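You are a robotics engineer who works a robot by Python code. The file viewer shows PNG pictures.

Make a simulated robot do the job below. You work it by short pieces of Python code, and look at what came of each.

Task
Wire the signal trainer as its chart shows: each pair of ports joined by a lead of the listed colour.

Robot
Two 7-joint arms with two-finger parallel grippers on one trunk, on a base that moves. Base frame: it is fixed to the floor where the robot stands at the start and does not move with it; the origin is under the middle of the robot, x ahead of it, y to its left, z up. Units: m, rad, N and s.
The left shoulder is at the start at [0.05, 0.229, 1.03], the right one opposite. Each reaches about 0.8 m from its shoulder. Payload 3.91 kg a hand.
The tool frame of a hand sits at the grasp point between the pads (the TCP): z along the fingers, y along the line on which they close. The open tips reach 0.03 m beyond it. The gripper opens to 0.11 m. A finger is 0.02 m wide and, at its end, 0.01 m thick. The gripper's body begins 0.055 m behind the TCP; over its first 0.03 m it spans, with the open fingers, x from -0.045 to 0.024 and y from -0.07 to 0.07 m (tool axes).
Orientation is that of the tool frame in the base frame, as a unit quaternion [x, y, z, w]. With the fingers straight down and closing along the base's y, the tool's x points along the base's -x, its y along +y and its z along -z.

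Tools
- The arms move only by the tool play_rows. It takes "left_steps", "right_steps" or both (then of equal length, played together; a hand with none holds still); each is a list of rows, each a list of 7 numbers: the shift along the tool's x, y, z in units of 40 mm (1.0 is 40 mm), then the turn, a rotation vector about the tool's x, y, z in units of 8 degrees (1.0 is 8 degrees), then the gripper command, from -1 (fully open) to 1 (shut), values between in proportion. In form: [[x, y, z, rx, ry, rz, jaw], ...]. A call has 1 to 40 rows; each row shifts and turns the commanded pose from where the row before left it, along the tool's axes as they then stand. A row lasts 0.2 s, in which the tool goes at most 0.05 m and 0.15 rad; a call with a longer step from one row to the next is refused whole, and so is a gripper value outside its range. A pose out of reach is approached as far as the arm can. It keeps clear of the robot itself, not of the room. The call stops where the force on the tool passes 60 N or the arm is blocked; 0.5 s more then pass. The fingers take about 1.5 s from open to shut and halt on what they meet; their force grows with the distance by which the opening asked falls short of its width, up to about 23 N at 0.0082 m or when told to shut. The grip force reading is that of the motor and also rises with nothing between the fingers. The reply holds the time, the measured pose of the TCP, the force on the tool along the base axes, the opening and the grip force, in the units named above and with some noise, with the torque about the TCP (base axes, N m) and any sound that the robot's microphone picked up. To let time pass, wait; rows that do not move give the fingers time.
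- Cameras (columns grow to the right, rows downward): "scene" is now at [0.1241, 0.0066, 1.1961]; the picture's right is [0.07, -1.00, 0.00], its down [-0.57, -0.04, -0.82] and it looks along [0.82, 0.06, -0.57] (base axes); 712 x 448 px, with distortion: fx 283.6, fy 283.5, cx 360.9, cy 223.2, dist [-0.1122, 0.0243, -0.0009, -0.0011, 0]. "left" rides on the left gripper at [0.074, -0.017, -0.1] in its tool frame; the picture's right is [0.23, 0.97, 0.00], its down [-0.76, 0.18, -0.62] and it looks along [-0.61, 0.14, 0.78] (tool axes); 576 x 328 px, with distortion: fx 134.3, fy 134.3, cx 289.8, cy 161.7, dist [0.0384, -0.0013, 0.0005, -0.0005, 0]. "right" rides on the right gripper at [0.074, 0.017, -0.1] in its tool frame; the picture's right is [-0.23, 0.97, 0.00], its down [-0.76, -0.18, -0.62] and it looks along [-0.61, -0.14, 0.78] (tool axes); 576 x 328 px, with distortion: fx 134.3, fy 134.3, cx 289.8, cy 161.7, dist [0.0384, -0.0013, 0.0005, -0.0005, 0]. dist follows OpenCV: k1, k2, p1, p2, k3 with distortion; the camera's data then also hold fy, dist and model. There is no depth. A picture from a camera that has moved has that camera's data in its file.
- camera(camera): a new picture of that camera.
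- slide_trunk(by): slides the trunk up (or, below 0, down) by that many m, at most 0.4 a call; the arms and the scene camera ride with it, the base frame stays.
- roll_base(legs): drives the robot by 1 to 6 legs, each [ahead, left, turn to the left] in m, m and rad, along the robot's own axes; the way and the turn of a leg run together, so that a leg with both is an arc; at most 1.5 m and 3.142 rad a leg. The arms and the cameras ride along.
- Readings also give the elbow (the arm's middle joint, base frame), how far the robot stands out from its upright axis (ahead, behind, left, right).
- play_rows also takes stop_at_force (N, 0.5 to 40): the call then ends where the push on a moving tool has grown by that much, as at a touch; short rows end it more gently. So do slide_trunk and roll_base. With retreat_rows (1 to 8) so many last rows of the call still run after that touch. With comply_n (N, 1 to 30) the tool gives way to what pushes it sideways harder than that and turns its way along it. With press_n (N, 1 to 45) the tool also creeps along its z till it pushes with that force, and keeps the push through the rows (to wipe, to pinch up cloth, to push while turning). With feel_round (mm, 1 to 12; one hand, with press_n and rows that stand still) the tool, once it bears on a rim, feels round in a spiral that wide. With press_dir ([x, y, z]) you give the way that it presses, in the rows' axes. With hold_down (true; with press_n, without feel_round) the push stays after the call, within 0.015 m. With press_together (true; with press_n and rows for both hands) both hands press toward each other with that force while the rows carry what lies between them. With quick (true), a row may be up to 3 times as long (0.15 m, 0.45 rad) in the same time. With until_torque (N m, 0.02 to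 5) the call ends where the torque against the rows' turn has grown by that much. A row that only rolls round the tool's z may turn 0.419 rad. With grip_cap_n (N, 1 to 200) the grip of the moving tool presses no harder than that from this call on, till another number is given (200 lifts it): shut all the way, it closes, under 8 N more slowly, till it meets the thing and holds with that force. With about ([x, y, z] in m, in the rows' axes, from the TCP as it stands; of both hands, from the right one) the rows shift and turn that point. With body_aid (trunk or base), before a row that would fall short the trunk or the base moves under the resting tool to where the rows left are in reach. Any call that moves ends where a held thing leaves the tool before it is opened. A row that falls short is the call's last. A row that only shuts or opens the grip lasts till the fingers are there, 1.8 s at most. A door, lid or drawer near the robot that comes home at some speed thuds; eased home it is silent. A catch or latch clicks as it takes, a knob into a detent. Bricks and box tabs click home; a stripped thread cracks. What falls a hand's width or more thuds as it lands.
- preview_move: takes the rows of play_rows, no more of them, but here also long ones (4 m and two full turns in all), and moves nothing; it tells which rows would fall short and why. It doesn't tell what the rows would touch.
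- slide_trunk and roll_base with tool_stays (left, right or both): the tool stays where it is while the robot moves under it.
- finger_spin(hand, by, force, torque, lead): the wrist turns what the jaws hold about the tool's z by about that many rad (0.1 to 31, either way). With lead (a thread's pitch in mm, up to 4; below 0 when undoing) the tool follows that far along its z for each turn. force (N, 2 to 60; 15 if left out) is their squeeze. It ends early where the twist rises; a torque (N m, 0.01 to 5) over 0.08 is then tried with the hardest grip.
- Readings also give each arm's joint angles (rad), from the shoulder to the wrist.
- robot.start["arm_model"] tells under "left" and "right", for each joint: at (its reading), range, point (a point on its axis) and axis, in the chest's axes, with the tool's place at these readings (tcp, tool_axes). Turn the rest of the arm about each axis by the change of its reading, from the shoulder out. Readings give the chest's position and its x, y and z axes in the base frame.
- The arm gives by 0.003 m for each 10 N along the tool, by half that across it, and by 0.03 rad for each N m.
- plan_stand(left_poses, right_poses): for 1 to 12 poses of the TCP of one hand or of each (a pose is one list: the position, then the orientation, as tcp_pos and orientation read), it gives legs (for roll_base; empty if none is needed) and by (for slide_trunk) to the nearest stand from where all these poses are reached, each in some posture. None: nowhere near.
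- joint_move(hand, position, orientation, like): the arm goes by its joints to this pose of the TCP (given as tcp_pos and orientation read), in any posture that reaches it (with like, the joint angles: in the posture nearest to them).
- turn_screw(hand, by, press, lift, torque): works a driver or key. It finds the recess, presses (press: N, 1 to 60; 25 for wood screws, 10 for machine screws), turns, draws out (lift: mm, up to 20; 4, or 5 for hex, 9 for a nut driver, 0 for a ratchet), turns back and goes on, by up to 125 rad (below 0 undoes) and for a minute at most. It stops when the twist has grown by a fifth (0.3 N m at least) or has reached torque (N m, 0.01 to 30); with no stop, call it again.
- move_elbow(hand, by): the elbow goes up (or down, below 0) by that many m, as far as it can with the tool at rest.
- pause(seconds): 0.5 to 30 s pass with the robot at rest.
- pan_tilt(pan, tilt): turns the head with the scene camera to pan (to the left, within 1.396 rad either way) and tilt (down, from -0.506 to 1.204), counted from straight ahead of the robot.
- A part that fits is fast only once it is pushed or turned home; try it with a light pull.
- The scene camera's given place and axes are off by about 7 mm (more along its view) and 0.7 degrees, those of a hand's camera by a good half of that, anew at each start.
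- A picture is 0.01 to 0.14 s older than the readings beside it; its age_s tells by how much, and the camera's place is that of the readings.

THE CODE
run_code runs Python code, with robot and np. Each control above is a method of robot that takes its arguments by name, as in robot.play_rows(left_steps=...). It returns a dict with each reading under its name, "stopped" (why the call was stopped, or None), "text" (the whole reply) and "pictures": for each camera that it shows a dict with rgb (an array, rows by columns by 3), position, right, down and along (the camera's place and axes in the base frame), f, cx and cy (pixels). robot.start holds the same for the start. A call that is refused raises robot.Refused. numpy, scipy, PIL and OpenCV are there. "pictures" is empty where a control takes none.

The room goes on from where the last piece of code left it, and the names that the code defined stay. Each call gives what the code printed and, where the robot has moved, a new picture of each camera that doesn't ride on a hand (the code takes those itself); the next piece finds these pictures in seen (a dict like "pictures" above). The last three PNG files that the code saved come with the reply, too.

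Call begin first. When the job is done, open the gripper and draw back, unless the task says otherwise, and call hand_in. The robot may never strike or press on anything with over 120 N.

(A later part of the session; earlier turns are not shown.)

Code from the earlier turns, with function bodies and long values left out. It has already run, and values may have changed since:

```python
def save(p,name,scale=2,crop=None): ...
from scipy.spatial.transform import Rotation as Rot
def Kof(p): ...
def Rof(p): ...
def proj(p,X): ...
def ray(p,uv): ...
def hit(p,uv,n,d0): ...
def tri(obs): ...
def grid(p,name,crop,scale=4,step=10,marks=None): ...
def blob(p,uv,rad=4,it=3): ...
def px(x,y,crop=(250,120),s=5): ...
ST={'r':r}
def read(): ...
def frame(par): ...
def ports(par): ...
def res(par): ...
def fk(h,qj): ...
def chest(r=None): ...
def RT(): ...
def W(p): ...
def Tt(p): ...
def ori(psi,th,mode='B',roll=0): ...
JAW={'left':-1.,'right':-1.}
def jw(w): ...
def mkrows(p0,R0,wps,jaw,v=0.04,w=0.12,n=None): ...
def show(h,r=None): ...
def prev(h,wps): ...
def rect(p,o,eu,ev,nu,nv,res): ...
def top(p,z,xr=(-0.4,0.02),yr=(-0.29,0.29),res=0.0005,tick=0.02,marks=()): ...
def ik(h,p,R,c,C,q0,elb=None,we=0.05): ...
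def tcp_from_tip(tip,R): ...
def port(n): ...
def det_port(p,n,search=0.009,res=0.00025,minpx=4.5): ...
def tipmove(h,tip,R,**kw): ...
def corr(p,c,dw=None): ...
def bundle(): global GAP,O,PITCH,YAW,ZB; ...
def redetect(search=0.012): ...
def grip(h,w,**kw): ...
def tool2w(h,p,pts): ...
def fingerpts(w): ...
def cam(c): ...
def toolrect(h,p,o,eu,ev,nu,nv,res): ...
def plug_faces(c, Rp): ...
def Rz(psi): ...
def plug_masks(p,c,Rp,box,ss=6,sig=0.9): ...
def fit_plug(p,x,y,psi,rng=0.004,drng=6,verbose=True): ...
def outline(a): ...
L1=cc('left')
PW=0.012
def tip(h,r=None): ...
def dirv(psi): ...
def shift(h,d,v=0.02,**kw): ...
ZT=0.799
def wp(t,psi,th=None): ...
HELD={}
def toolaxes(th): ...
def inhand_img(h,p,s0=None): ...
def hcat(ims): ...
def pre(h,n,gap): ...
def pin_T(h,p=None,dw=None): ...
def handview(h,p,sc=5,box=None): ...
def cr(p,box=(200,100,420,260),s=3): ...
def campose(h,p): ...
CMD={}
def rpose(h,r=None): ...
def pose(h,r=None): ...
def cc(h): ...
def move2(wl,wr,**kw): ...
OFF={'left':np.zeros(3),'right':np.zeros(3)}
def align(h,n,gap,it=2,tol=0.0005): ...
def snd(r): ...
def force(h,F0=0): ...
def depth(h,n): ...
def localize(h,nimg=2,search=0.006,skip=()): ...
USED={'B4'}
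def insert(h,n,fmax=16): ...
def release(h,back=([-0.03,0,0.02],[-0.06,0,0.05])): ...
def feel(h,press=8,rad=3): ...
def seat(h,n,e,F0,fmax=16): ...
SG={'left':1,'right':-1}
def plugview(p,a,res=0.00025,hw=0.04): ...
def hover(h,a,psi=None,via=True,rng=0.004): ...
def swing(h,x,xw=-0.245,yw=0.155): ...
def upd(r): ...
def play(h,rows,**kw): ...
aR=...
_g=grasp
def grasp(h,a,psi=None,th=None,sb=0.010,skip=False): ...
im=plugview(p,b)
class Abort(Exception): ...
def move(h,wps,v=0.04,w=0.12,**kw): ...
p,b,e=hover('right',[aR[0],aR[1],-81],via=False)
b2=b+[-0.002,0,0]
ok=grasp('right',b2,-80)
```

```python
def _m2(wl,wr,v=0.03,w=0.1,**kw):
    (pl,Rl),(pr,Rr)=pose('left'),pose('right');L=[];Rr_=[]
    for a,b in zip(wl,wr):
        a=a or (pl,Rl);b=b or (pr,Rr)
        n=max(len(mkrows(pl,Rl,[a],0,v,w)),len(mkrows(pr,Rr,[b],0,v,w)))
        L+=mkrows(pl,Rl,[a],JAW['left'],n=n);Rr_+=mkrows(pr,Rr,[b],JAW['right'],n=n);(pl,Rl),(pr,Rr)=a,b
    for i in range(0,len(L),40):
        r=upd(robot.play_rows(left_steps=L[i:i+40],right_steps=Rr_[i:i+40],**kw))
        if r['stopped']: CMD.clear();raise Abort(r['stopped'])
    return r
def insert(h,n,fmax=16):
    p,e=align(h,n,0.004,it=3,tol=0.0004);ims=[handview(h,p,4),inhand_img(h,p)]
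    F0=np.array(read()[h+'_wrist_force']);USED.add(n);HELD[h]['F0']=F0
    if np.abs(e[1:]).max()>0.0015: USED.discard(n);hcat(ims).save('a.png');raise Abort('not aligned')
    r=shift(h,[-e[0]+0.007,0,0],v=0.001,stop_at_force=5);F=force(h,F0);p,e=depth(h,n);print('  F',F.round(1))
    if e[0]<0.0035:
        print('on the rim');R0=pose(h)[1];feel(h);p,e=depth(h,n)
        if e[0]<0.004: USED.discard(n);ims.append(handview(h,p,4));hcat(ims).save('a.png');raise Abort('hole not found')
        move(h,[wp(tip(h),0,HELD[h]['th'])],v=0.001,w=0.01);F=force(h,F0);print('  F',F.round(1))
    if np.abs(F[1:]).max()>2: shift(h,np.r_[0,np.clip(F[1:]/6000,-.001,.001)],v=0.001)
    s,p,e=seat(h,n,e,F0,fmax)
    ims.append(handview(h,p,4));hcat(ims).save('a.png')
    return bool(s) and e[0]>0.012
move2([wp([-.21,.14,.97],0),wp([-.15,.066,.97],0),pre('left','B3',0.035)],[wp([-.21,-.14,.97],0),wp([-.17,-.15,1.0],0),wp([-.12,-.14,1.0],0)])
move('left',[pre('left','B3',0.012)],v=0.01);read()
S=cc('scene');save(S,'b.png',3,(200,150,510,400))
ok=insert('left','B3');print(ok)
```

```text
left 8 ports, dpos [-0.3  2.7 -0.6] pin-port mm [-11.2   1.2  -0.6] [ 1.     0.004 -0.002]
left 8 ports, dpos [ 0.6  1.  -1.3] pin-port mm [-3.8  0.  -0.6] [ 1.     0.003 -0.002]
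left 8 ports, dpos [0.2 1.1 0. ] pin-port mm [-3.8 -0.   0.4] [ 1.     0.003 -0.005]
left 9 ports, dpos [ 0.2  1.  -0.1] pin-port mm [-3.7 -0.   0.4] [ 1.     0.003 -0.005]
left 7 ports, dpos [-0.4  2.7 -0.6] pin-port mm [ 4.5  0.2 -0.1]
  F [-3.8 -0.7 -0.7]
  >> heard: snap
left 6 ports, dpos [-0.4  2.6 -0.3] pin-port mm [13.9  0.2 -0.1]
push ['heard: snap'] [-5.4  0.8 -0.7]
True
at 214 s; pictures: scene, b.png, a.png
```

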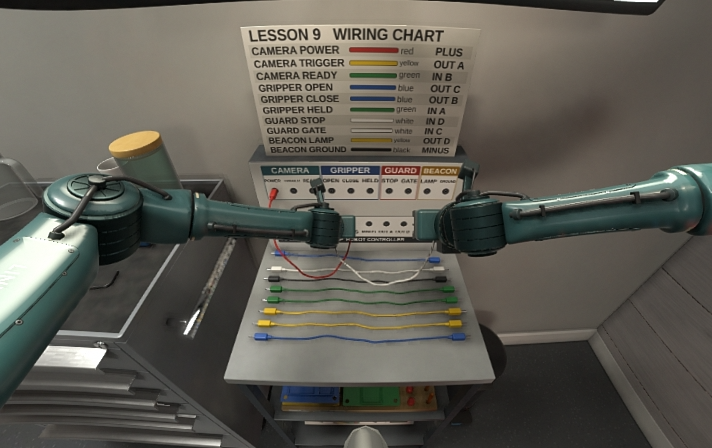

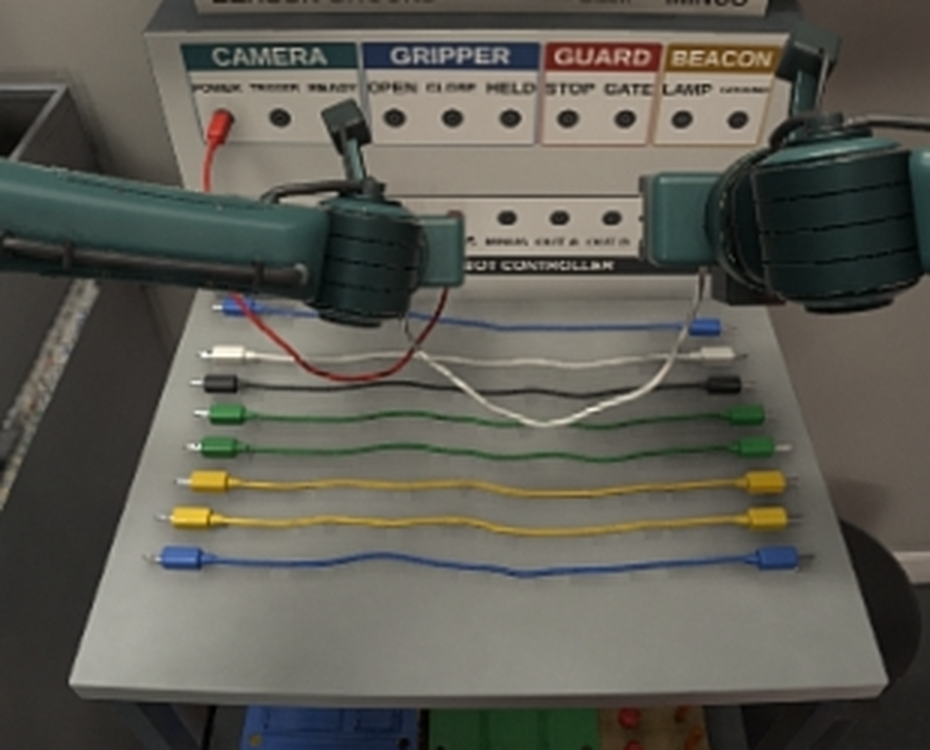

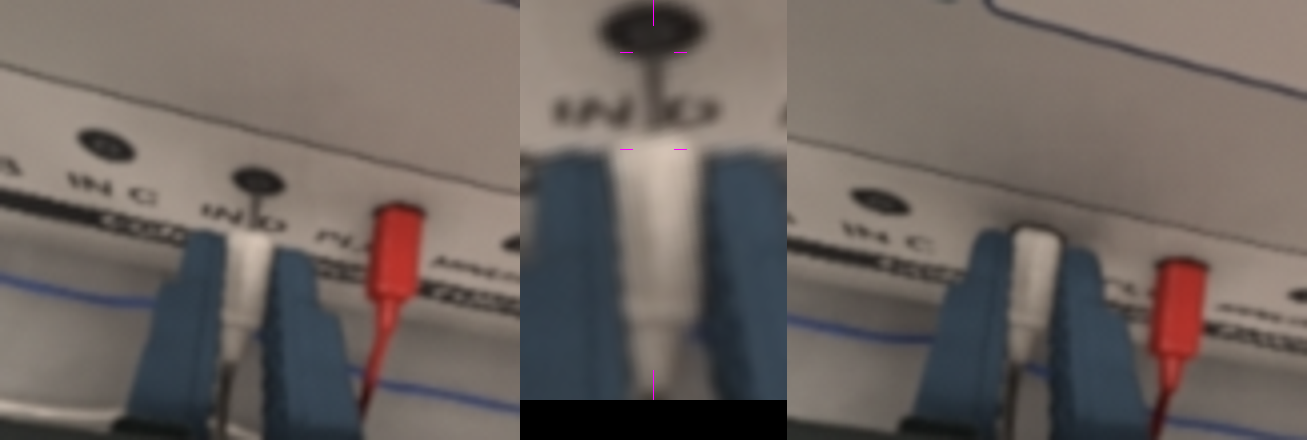

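```python
assert release('left')
move('left',[wp([-.2,.1,1.0],0),wp([-.21,.2,1.0],0)])
move('right',[pre('right','T6',0.05)],v=0.02);move('right',[pre('right','T6',0.012)],v=0.01)
ok=insert('right','T6');print(ok)
if ok:
    assert release('right',([-0.03,0,0.015],[-0.07,0,0.02]))
    move('right',[wp([-.2,-.2,1.0],0)])
```

```text
unloaded [-0.9 -0.1 -0.3]
right 8 ports, dpos [ 0.7 -0.6 -2. ] pin-port mm [-11.7  -0.8   1.1] [1.    0.005 0.002]
right 8 ports, dpos [ 0.3 -1.2 -0.2] pin-port mm [-4.9  0.6 -0.7] [1.    0.006 0.002]
right 8 ports, dpos [0.3 0.4 0.1] pin-port mm [-2.9 -0.2  0.3] [1.    0.005 0.002]
right 6 ports, dpos [ 1.1 -1.2 -0.9] pin-port mm [ 5.8 -0.1 -0.6]
  F [-2.6 -1.6 -0.6]
  >> heard: snap
right 6 ports, dpos [-0.  -0.7 -0.1] pin-port mm [14.2 -0.  -0.6]
push ['heard: snap'] [-5.1 -3.   0. ]
True
unloaded [-0.7 -1.5  0.9]
at 244 s; pictures: scene, a.png
```

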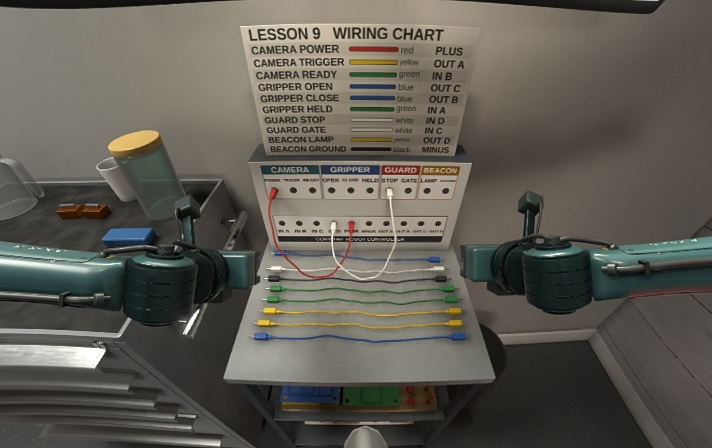

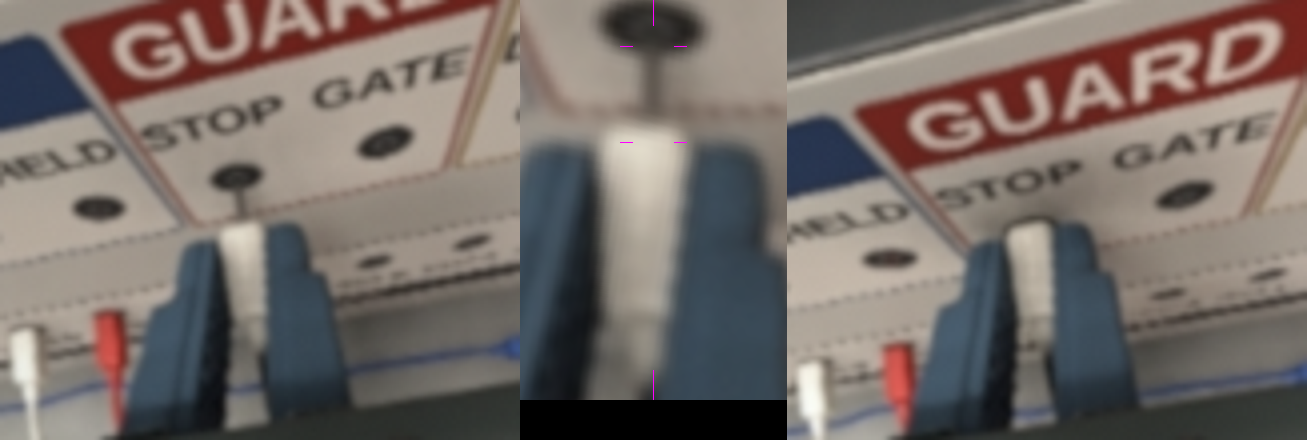

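```python
def pick(h,a,psi0,lat=0.0,via=True,tolp=0.007):
    p,b,e=hover(h,[a[0],a[1],psi0],via=via);im=plugview(p,b)
    if e>0.4 or np.hypot(*(b[:2]-a[:2]))>tolp or abs(b[2]-psi0)>7:
        im.save('a.png');raise Abort('fit doubtful')
    b2=b+[lat,0,0]
    if not grasp(h,b2,(b[2]+psi0)/2):
        hcat([im,handview(h,cc(h),4)]).save('a.png');raise Abort('grasp')
    return b,im
S=cc('scene');aL,e=fit_plug(S,-.260,.220,90,drng=0);aR,e=fit_plug(S,-.260,-.220,-90,drng=0)
b,im=pick('left',aL,90)
swing('left',b[0],xw=-.20);read()
S=cc('scene');aR,e=fit_plug(S,aR[0],aR[1]+.004,-88,rng=0.006,drng=6)
hcat([im,inhand_img('left',cc('left')),plugview(S,aR)]).save('a.png')
```

```text
plug [-0.2578  0.2204 86.0522] res 0.214
plug [ -0.2595  -0.2207 -91.2074] res 0.218
plug [-0.257   0.2197 89.4768] res 0.421
Traceback (most recent call last):
  File "code49", line 11, in <module>
    b,im=pick('left',aL,90)
         ~~~~^^^^^^^^^^^^^^
  File "code49", line 5, in pick
    im.save('a.png');raise Abort('fit doubtful')
                     ^^^^^^^^^^^^^^^^^^^^^^^^^^^
Abort: fit doubtful
at 248 s; pictures: scene, a.png
```

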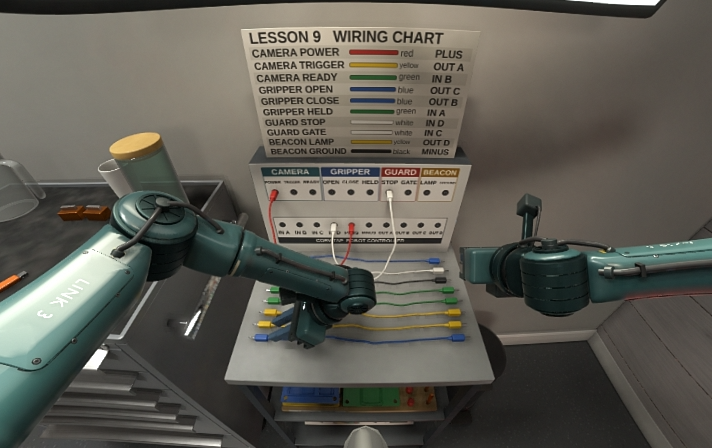

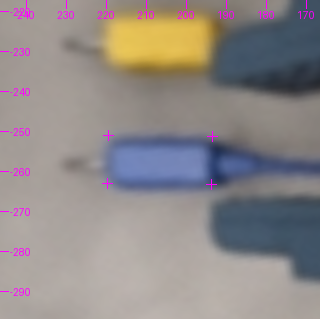

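```python
def hover(h,a,psi=None,via=True,rng=0.004):
    psi=a[2] if psi is None else psi
    hov=np.array([a[0],a[1],ZT+0.04])-0.055*dirv(psi)
    wps=[wp(hov,psi)]
    if via: wps=[wp([min(a[0],-.25),SG[h]*.2,.94],psi/2),wp([min(hov[0],-.27),hov[1]+SG[h]*.03,hov[2]+.03],psi)]+wps
    JAW[h]=jw(0.022)
    r=move(h,wps);read();pose(h)
    p=cc(h);b,e=fit_plug(p,a[0],a[1],a[2],rng=rng,drng=0)
    return p,b,e
b=np.array([-0.257,0.2197,89.5]);assert grasp('left',b,90)
swing('left',b[0],xw=-.20);read()
S=cc('scene');aR,e=fit_plug(S,aR[0],aR[1]+.004,-88,rng=0.006,drng=6)
hcat([inhand_img('left',cc('left')),plugview(S,aR)]).save('a.png')
```

```text
touch [-0.2559  0.208   0.8076] exp [-0.2571  0.2097] 0.8067
grip 0.0123 22.6 [0.2, 0.5, 1.0]
s 0.0129
plug [ -0.2568  -0.2084 -80.8088] res 0.249
at 259 s; pictures: scene, a.png
```

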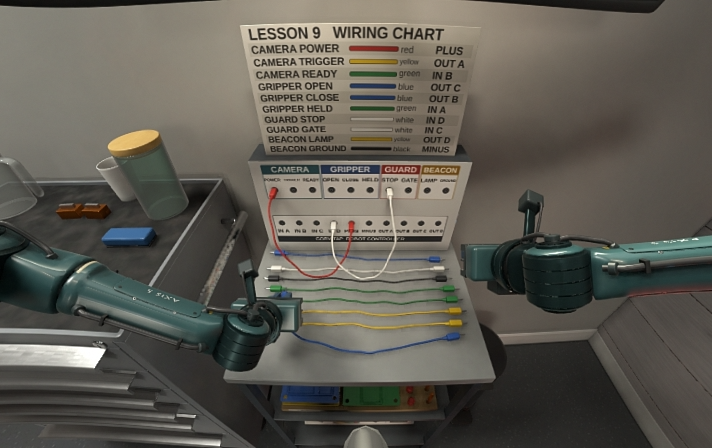

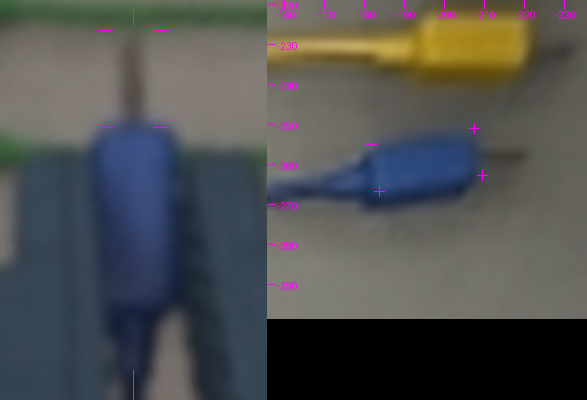

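```python
HELD['left']['s']=0.0117
b,im=pick('right',aR,-80,lat=-0.002)
swing('right',b[0],xw=-.21,yw=0.14);read()
hcat([im,inhand_img('right',cc('right'))]).save('c.png')
move2([wp([-.21,.13,.98],0),wp([-.18,.09,1.02],0),wp([-.13,.08,1.02],0)],[wp([-.21,-.14,.97],0),wp([-.16,-.12,.97],0),pre('right','B7',0.035)])
move('right',[pre('right','B7',0.012)],v=0.01,stop_at_force=4);read()
save(cc('right'),'b.png',4,(160,20,420,200));print(ST['r']['stopped'],force('right'))
```

```text
plug [ -0.2564  -0.2032 -80.8837] res 0.372
touch [-0.2603 -0.1935  0.8065] exp [-0.2599 -0.1933] 0.8067
grip 0.0121 22.3 [-0.5, 0.1, 1.2]
s 0.011
None [-0.8242 -1.2809 -0.1   ]
at 279 s; pictures: scene, c.png, b.png
```

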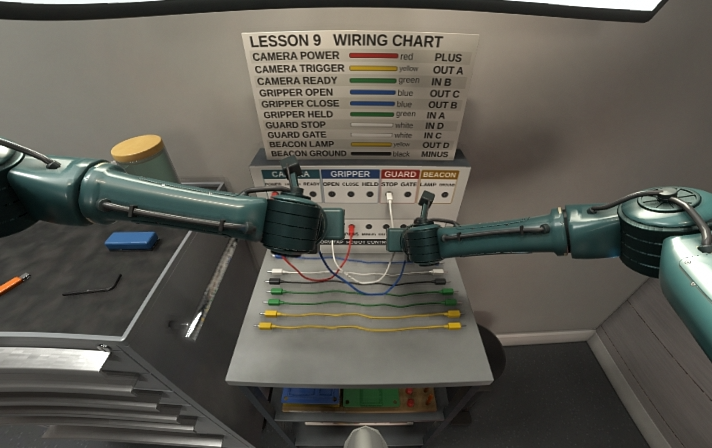

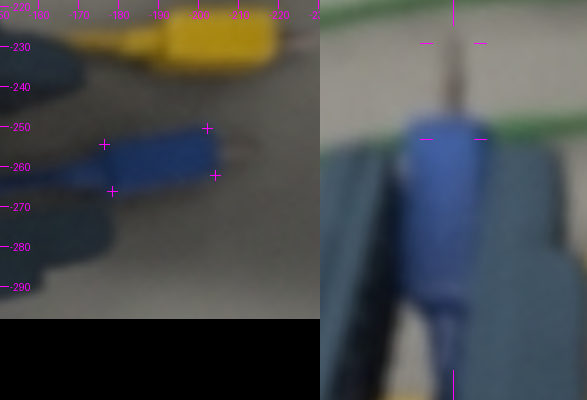

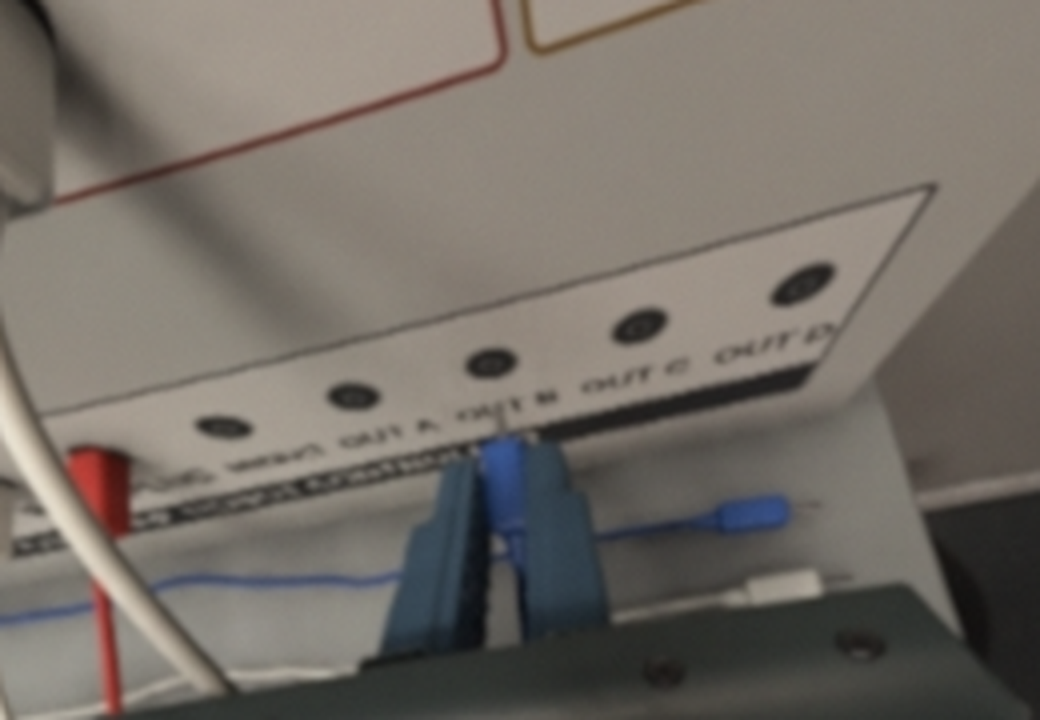

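```python
HELD['right']['s']=0.012
ok=insert('right','B7');print(ok)
if ok:
    assert release('right')
    move('right',[wp([-.2,-.13,1.0],0),wp([-.21,-.2,1.0],0)])
    move('left',[pre('left','T4',0.05)],v=0.02);move('left',[pre('left','T4',0.012)],v=0.01)
```

```text
right 7 ports, dpos [-0.1 -0.9  0.2] pin-port mm [-11.6  -0.1  -1.3] [ 1.    -0.003 -0.   ]
right 6 ports, dpos [-0.2 -0.4  0.9] pin-port mm [-3.6 -0.7 -0.6] [ 1.    -0.002 -0.002]
right 6 ports, dpos [ 0.3 -1.2 -0.1] pin-port mm [-3.4  0.5 -0.5] [ 1.    -0.002  0.   ]
right 6 ports, dpos [-0.4  0.4 -0.6] pin-port mm [-4.5 -0.7  0.5] [ 1.    -0.003 -0.001]
right 5 ports, dpos [ 0.4 -0.4 -0.3] pin-port mm [ 6.  -0.2 -0.3]
  F [-2.7  0.7 -0.5]
  >> heard: snap
right 5 ports, dpos [ 0.1 -1.4  0.2] pin-port mm [14.1 -0.2 -0.1]
push ['heard: snap'] [-5.3  0.1  0.1]
True
unloaded [-0.6 -0.8  0. ]
at 302 s; pictures: scene, a.png
```

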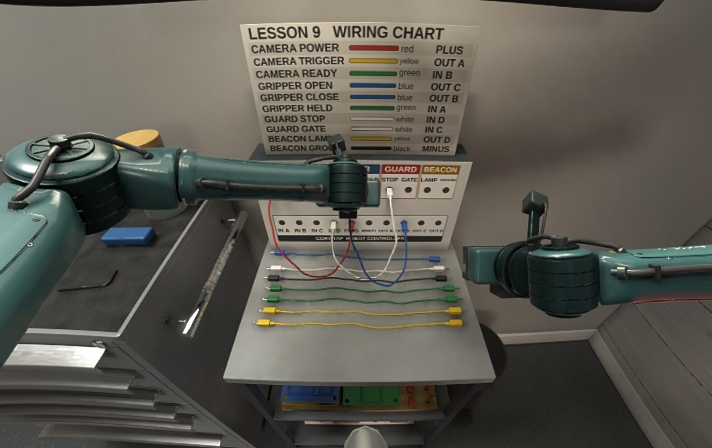

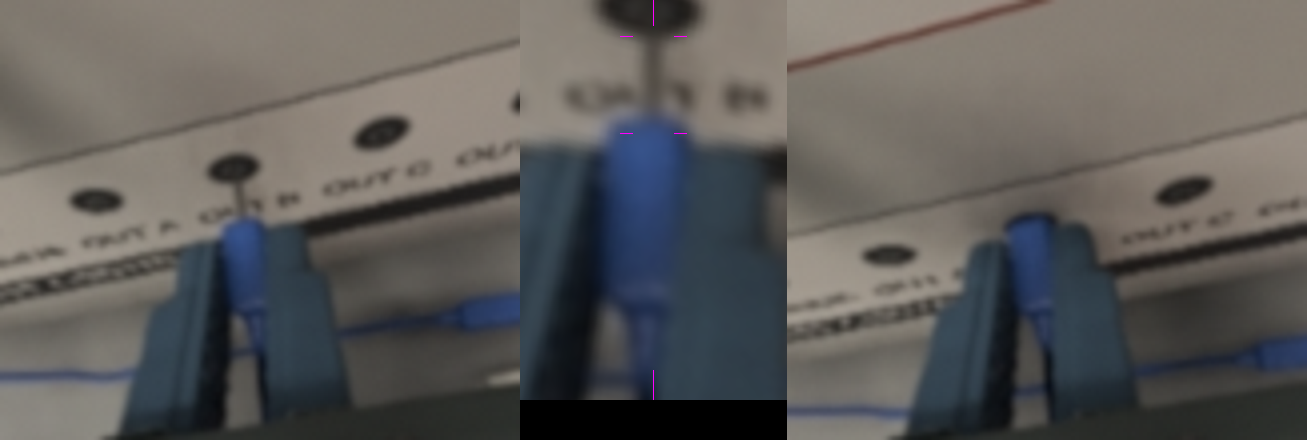

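```python
ok=insert('left','T4');print(ok)
if ok:
    assert release('left',([-0.03,0,0.015],[-0.07,0,0.02]))
    move('left',[wp([-.2,.2,1.0],0)]);read()
    S=cc('scene');save(S,'b.png',3,(200,150,510,400))
```

```text
left 7 ports, dpos [-1.   1.7 -0.1] pin-port mm [-11.6  -0.1  -0.3] [ 1.    -0.005 -0.002]
left 7 ports, dpos [-1.6  1.8  0.5] pin-port mm [-4.   1.4 -0.5] [ 1.    -0.003 -0.002]
left 7 ports, dpos [-0.5  1.2 -0.4] pin-port mm [-2.9 -0.3 -0.6] [ 1.    -0.003 -0.002]
left 7 ports, dpos [ 0.1  1.5 -1.9] pin-port mm [-5.2 -0.8  0.2] [ 1.    -0.005 -0.003]
left 5 ports, dpos [-0.1  1.8  0.2] pin-port mm [ 6.   0.  -0.1]
  F [-2.4 -1.3 -3.2]
  >> heard: snap
left 4 ports, dpos [-0.8  1.1 -0.1] pin-port mm [14.3 -0.  -0.1]
push ['heard: snap'] [-5.3  2.9 -2.1]
True
unloaded [-1.1  1.7 -2.8]
at 322 s; pictures: scene, a.png, b.png
```

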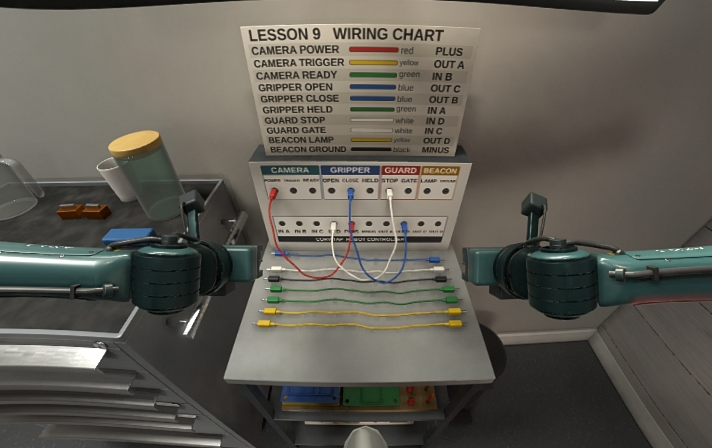

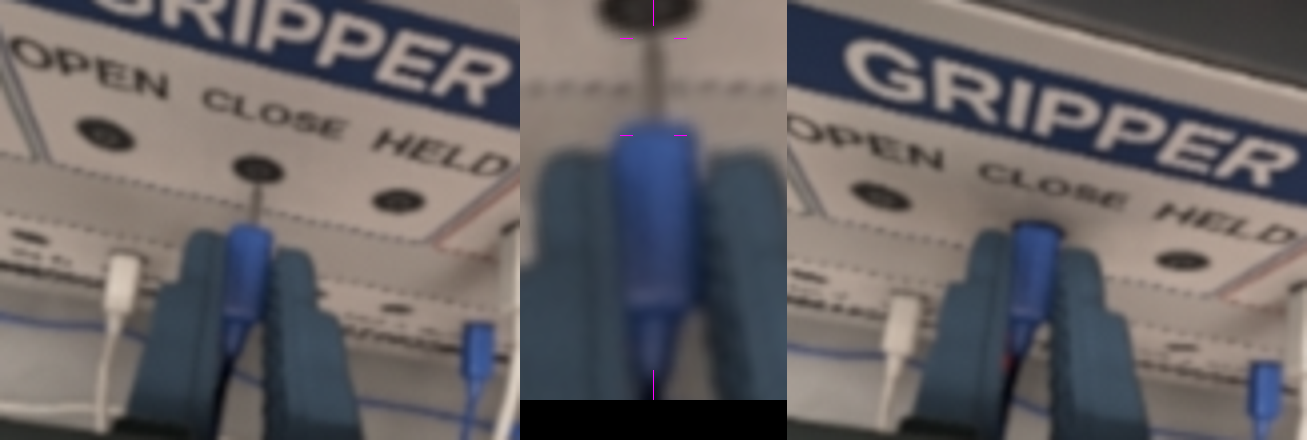

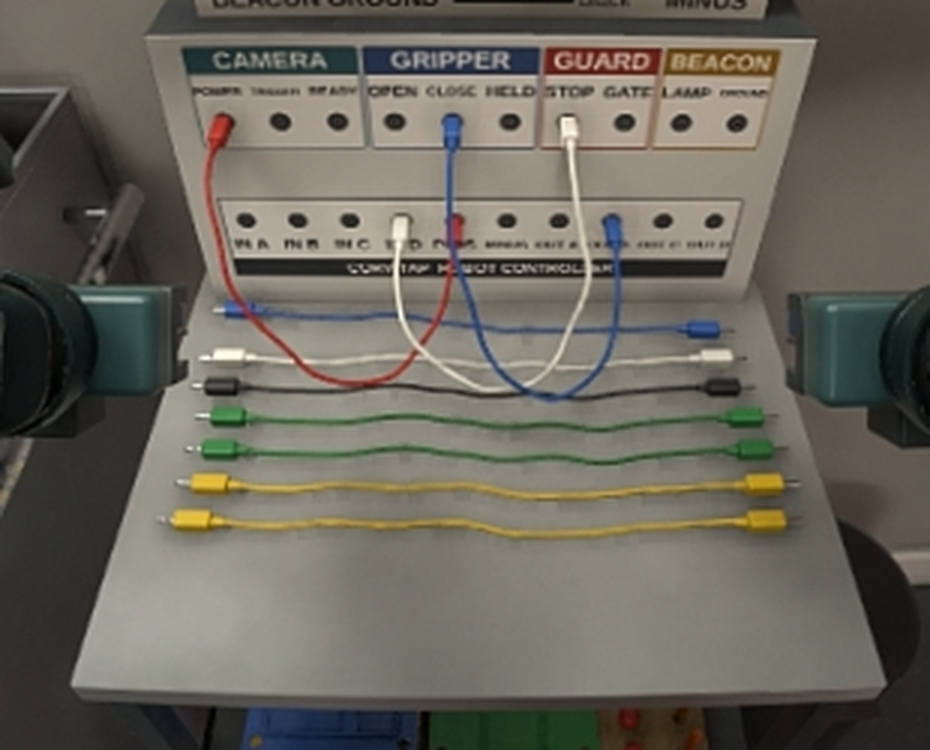

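```python
OFF['left']=np.array([0,0,0.0003])
def pick(h,a,psi0,lat=0.0,via=True,tolp=0.008):
    p,b,e=hover(h,[a[0],a[1],psi0],via=via);im=plugview(p,b)
    if e>0.45 or np.hypot(*(b[:2]-a[:2]))>tolp or abs(b[2]-psi0)>7:
        hcat([im,handview(h,p,4)]).save('a.png');raise Abort('fit doubtful')
    b2=b+[lat,0,0]
    if not grasp(h,b2,(b[2]+psi0)/2):
        hcat([im,handview(h,cc(h),4)]).save('a.png');raise Abort('grasp')
    return b,im
aL,e=fit_plug(S,-.230,.220,90,drng=0);aR,e=fit_plug(S,-.230,-.220,-90,drng=0)
b,im=pick('left',aL,90)
swing('left',b[0],xw=-.20,yw=0.15);read()
S=cc('scene');aR,e=fit_plug(S,aR[0],aR[1]+.008,-82,rng=0.006,drng=6)
hcat([im,inhand_img('left',cc('left')),plugview(S,aR)]).save('a.png')
```

```text
plug [-0.2285  0.2202 92.5549] res 0.163
plug [ -0.2302  -0.2194 -95.1241] res 0.162
plug [-0.2271  0.2196 91.6142] res 0.189
touch [-0.2273  0.208   0.8076] exp [-0.2268  0.2096] 0.8067
grip 0.0121 22.5 [-0.5, 0.4, 0.0]
s 0.0128
plug [ -0.2279  -0.2162 -86.5407] res 0.164
at 338 s; pictures: scene, a.png
```

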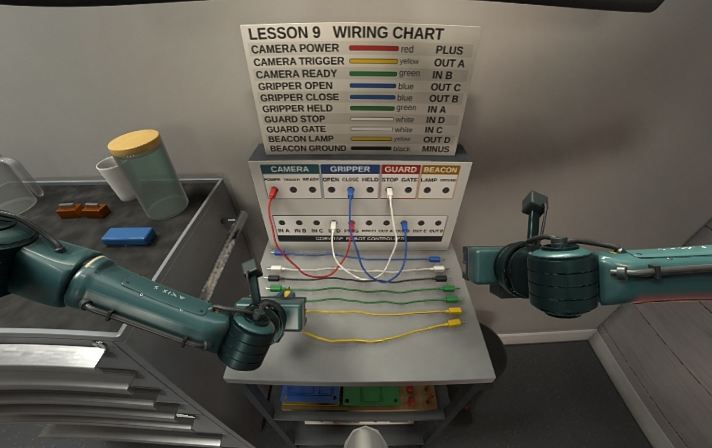

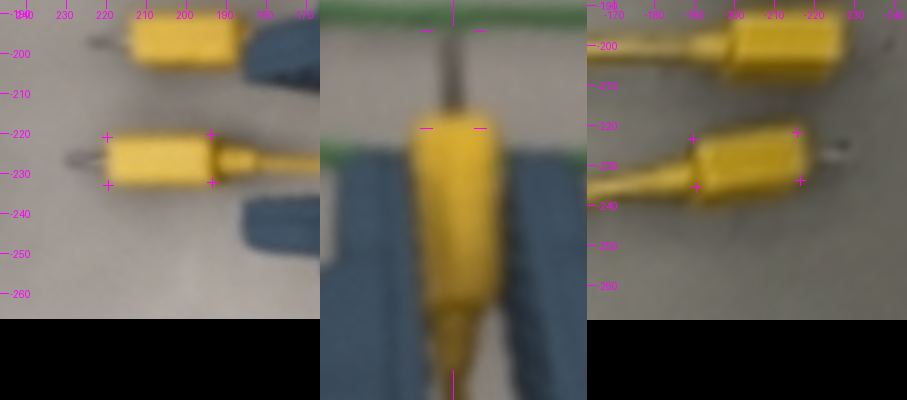

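```python
HELD['left']['s']=0.0123
b,im=pick('right',aR,-84,lat=-0.001)
swing('right',b[0],xw=-.21,yw=0.14);read()
hcat([im,inhand_img('right',cc('right'))]).save('c.png')
move2([wp([-.21,.14,.98],0),wp([-.18,.13,1.02],0),wp([-.13,.125,1.02],0)],[wp([-.21,-.14,.97],0),wp([-.17,-.115,.98],0),wp([-.11,-.11,.955],0)])
r=move('right',[wp([-.065,-.11,.928],0),wp([-.06,-.066,.92],0),pre('right','B6',0.015)],v=0.01,stop_at_force=4);print(r['stopped'],force('right'))
save(cc('right'),'b.png',4,(160,20,420,200))
```

```text
plug [ -0.2253  -0.2171 -81.8728] res 0.173
touch [-0.2269 -0.2073  0.8069] exp [-0.2278 -0.2072] 0.8067
grip 0.0121 23.0 [-0.2, -0.2, 0.6]
s 0.011
None [-0.4111 -0.0322  0.    ]
at 361 s; pictures: scene, c.png, b.png
```

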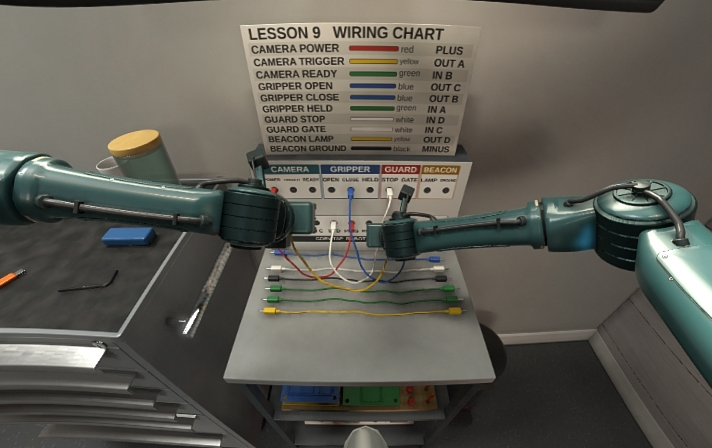

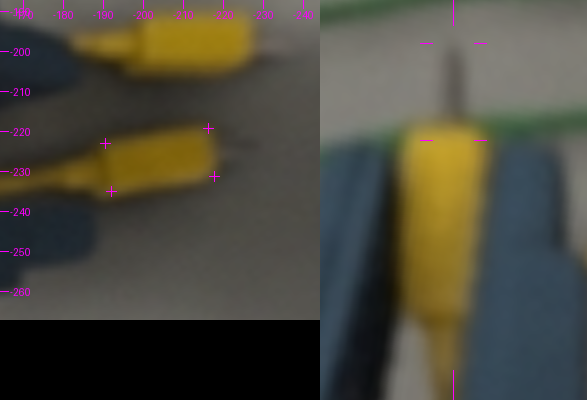

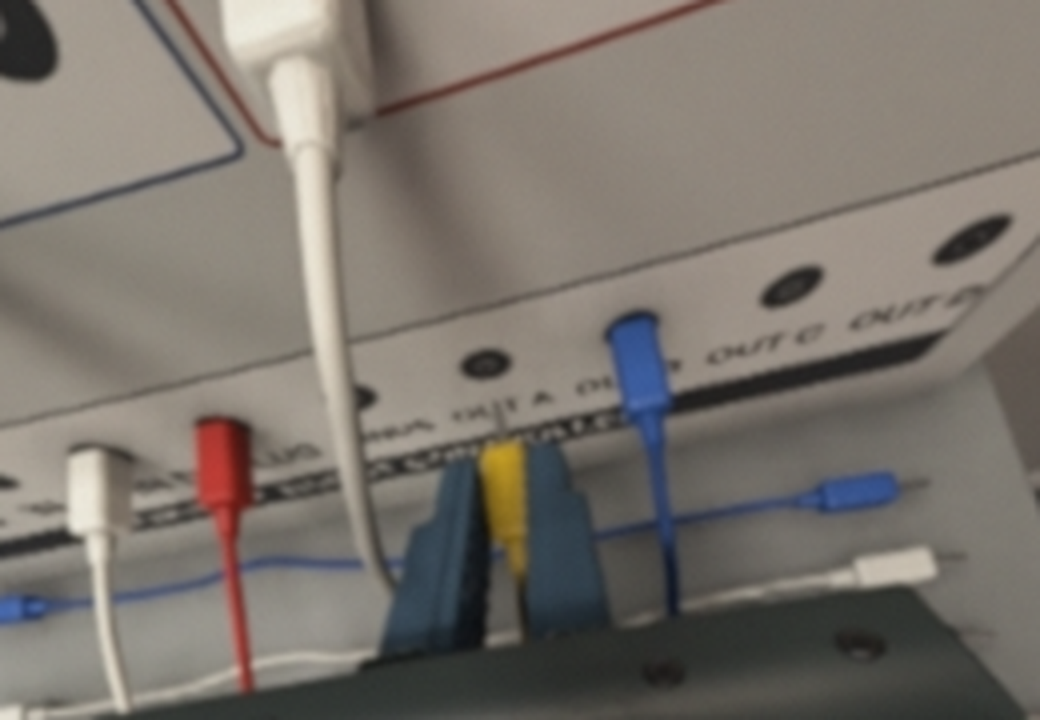

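```python
ok=insert('right','B6');print(ok)
if ok:
    assert release('right',([-0.03,0,0.015],[-0.07,-0.01,0.05]))
    r=move('right',[wp([-.2,-.10,1.0],0)],v=0.02,stop_at_force=3);assert not r['stopped']
    move('right',[wp([-.21,-.2,1.0],0)])
    move('left',[pre('left','T1',0.05)],v=0.02);move('left',[pre('left','T1',0.012)],v=0.01)
```

```text
right 4 ports, dpos [ 0.9 -0.5 -0.1] pin-port mm [-14.1  -1.9   0.9] [ 1.    -0.002 -0.001]
right 4 ports, dpos [ 0.5 -0.5 -0.1] pin-port mm [-4.4  0.7 -0.5] [ 1.    -0.001 -0.003]
right 4 ports, dpos [ 0.1 -1.1 -0.5] pin-port mm [-4.7 -0.1 -0.6] [ 1.    -0.001  0.   ]
right 5 ports, dpos [0.1 0.1 0.2] pin-port mm [-3.8 -0.   0.8] [ 1.    -0.002 -0.006]
right 3 ports, dpos [-1.  -2.3 -1.4] pin-port mm [ 5.4 -0.  -0.6]
  F [-3.1 -1.7 -0.7]
  >> heard: snap
right 3 ports, dpos [-0.6 -1.  -1.3] pin-port mm [14.8 -0.  -0.7]
push ['heard: snap'] [-2.6 -1.3 -1. ]
True
unloaded [-1.6 -1.1 -0.5]
at 386 s; pictures: scene, a.png
```

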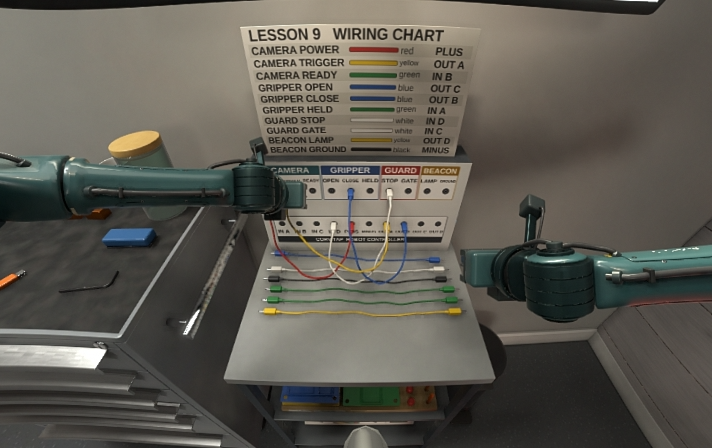

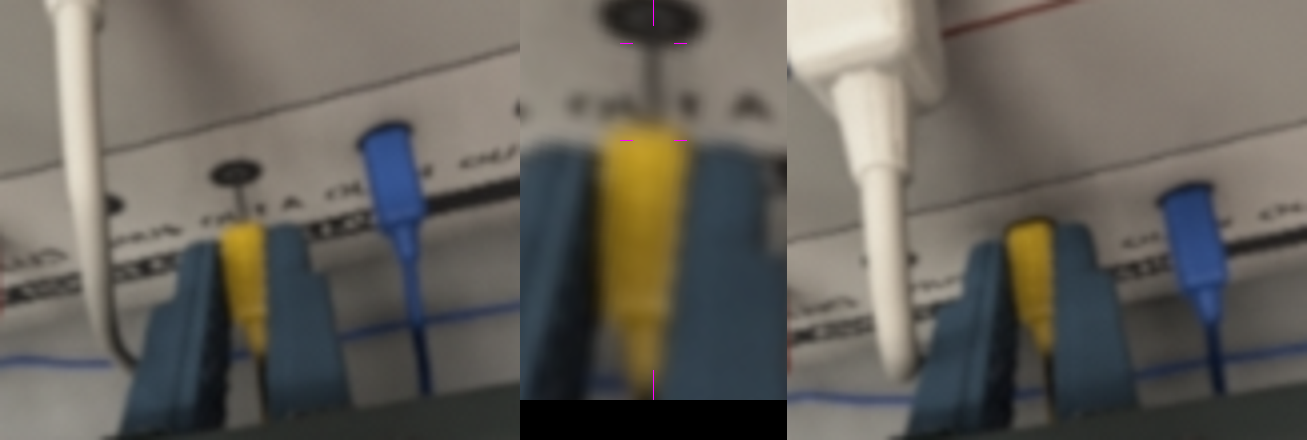

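```python
OFF['right']=np.array([0,0,-0.0003])
def align(h,n,gap,it=3,tol=0.0005):
    for i in range(it+1):
        p,dw=localize(h);X,A=pin_T(h,p,dw);e=X-port(n)-OFF[h];print(' pin-port mm',(e*1000).round(1))
        if (np.abs(e[1:]).max()<0.00065 and abs(e[0]+gap)<0.002) or i==it: break
        shift(h,(-e+[-gap,0,0])*(1 if i==0 else .7),v=0.004)
    return p,e
ok=insert('left','T1');print(ok)
if ok:
    assert release('left',([-0.03,0,0.015],[-0.07,0,0.02]))
    move('left',[wp([-.2,.2,1.0],0)]);read()
    S=cc('scene');save(S,'b.png',3,(200,150,510,400))
```

```text
left 4 ports, dpos [ 0.1  1.1 -0.1] pin-port mm [-11.2   2.2  -1. ]
left 4 ports, dpos [-0.8  0.5 -0.8] pin-port mm [-4.9 -1.1  1.2]
left 4 ports, dpos [-1.1  1.5 -0.4] pin-port mm [-4.8 -0.4  0.1]
left 2 ports, dpos [ 0.   1.3 -0.4] pin-port mm [6.1 0.  0.5]
  F [-1.7 -0.7  1.3]
  >> heard: snap
left 2 ports, dpos [-0.8  1.2 -0.4] pin-port mm [13.9 -0.1  0.1]
push ['heard: snap'] [-3.9  0.5  1.4]
True
unloaded [ 0.9  0.3 -0.5]
at 404 s; pictures: scene, a.png, b.png
```

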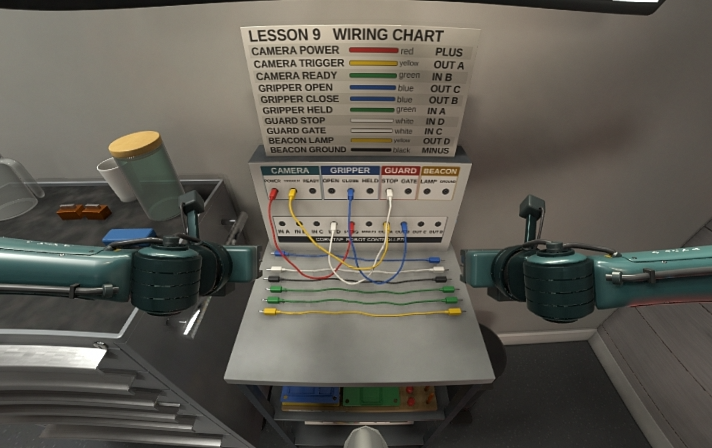

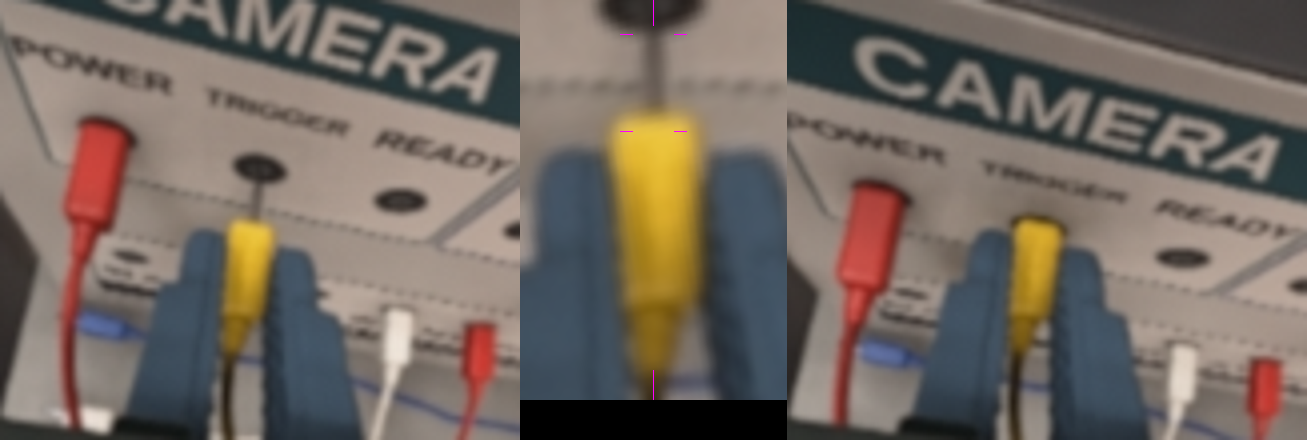

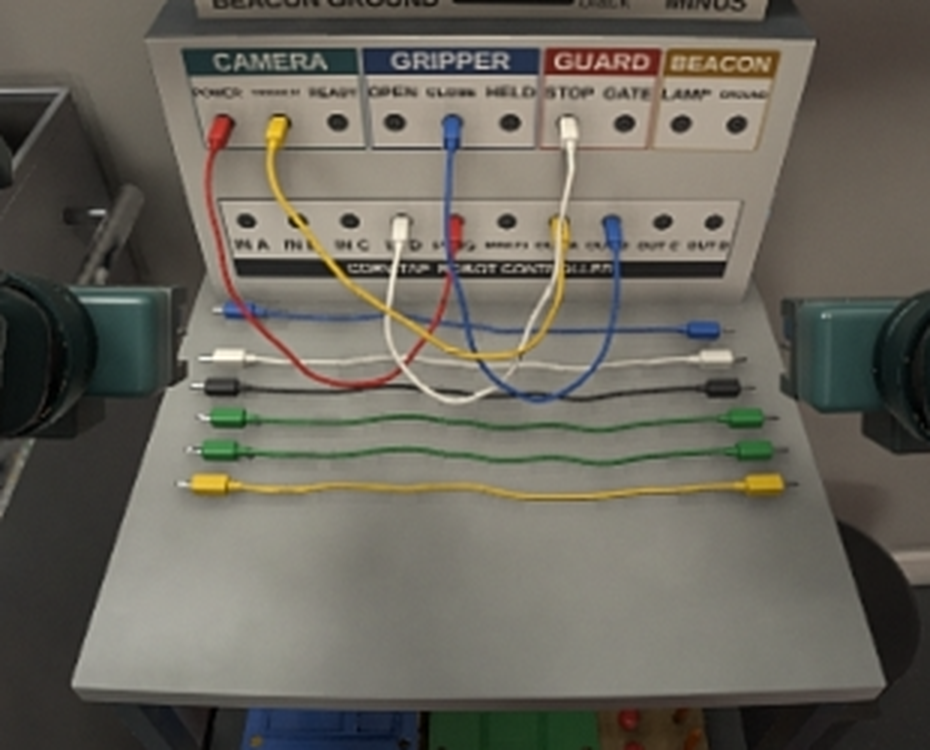

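```python
move('left',[wp([-.27,.21,.92],45,30),wp([-.26,.21,.90],90,10)]);show('left');read()
Lh=cc('left');save(Lh,'a.png',2.2)
grid(S,'b.png',(150,190,290,350),5,10)
Sx=cc('scene')
```

```text
left T [-0.2578  0.2059  0.9286] psi 89.9 th 10.1 yz 0.001 F [ 0.2304  0.164  -0.2   ] w 0.0239 q [ 1.47  0.81 -1.72  1.95  1.36 -1.56 -0.38] elb [-0.391  0.44   1.172]
at 408 s; pictures: scene, a.png, b.png
```

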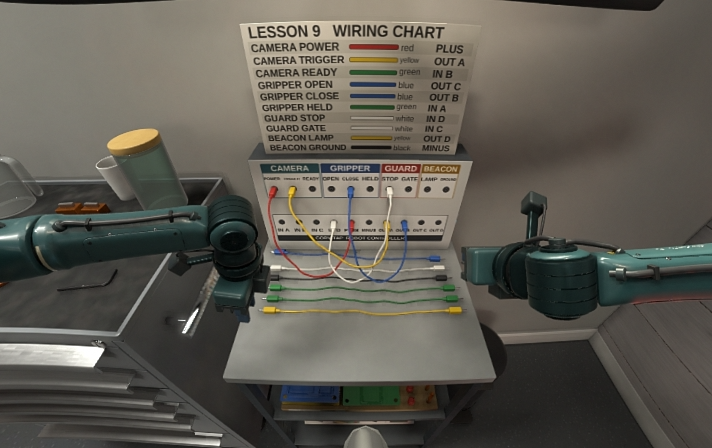

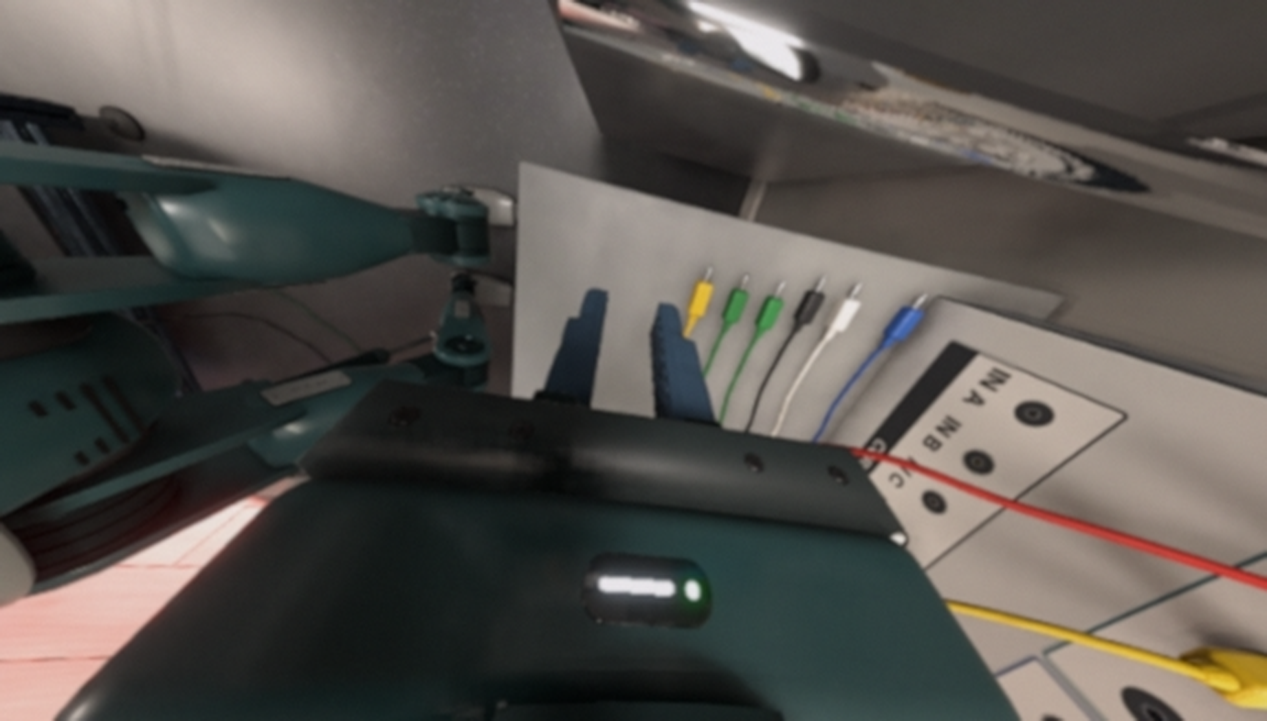

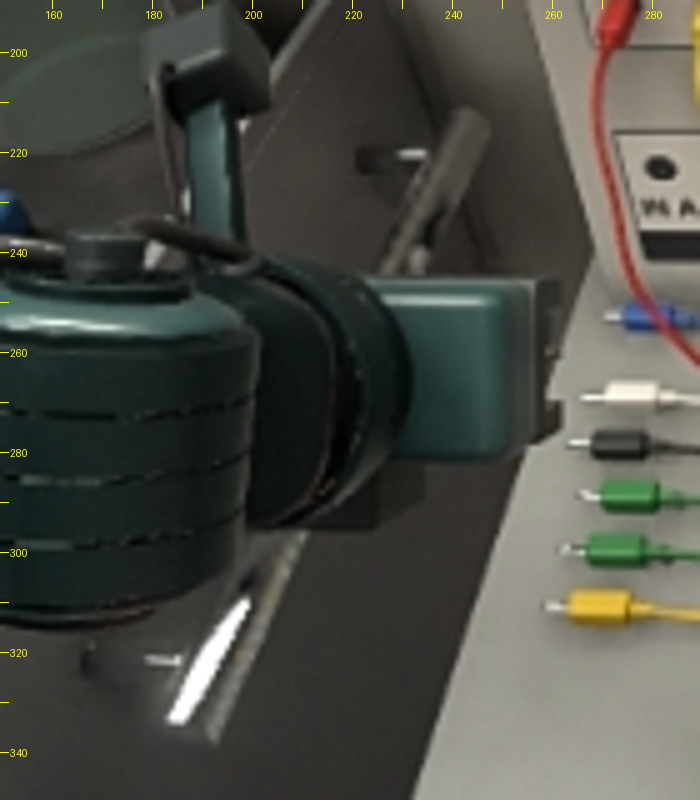

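```python
print(Tt(tri([(S,np.array([188,336.])),(Lh,px(562,8,(0,0),2.2))])[0]),tri([(S,np.array([188,336.])),(Lh,px(562,8,(0,0),2.2))])[1])
print(Tt(tri([(S,np.array([188,336.])),(L1,px(680,100,(150,20),4))])[0]))
print('bar lower/inner edge at z=.88',Tt(hit(Lh,[px(x,y,(0,0),2.2) for x,y in[(565,28),(800,112),(1100,195)]],[0,0,1],0.88)))
print('cab edge',Tt(hit(S,[[122,332],[222,181]],[0,0,1],0.97)))
pos,R=pose('left',Lh['rd'])
for uv in[(375,378),(852,447),(300,468),(905,535)]:
    d=ray(Lh,px(*uv,(0,0),2.2))[0]@R;c=(Lh['position']-pos)@R;print(uv,c+d*(0.024-c[0])/d[0])
top(Lh,ZT+PW,(-0.23,0.01),(0.13,0.27),0.0003,0.01).rotate(90,expand=True).save('a.png')
```

```text
[-0.305   0.3107  0.888 ] [array([ 1.3, -0.2]), array([-1.1, -4.5])]
[-0.3001  0.3201  0.8769]
bar lower/inner edge at z=.88 [[-0.3042  0.3065  0.88  ]
 [-0.2044  0.3051  0.88  ]
 [-0.0486  0.3054  0.88  ]]
cab edge [[-0.3464  0.3702  0.97  ]
 [ 0.0885  0.3666  0.97  ]]
(375, 378) [ 0.024  -0.0544 -0.0573]
(852, 447) [ 0.024   0.0541 -0.0562]
(300, 468) [ 0.024  -0.0521 -0.0761]
(905, 535) [ 0.024   0.0526 -0.0761]
at 408 s; pictures: a.png
```

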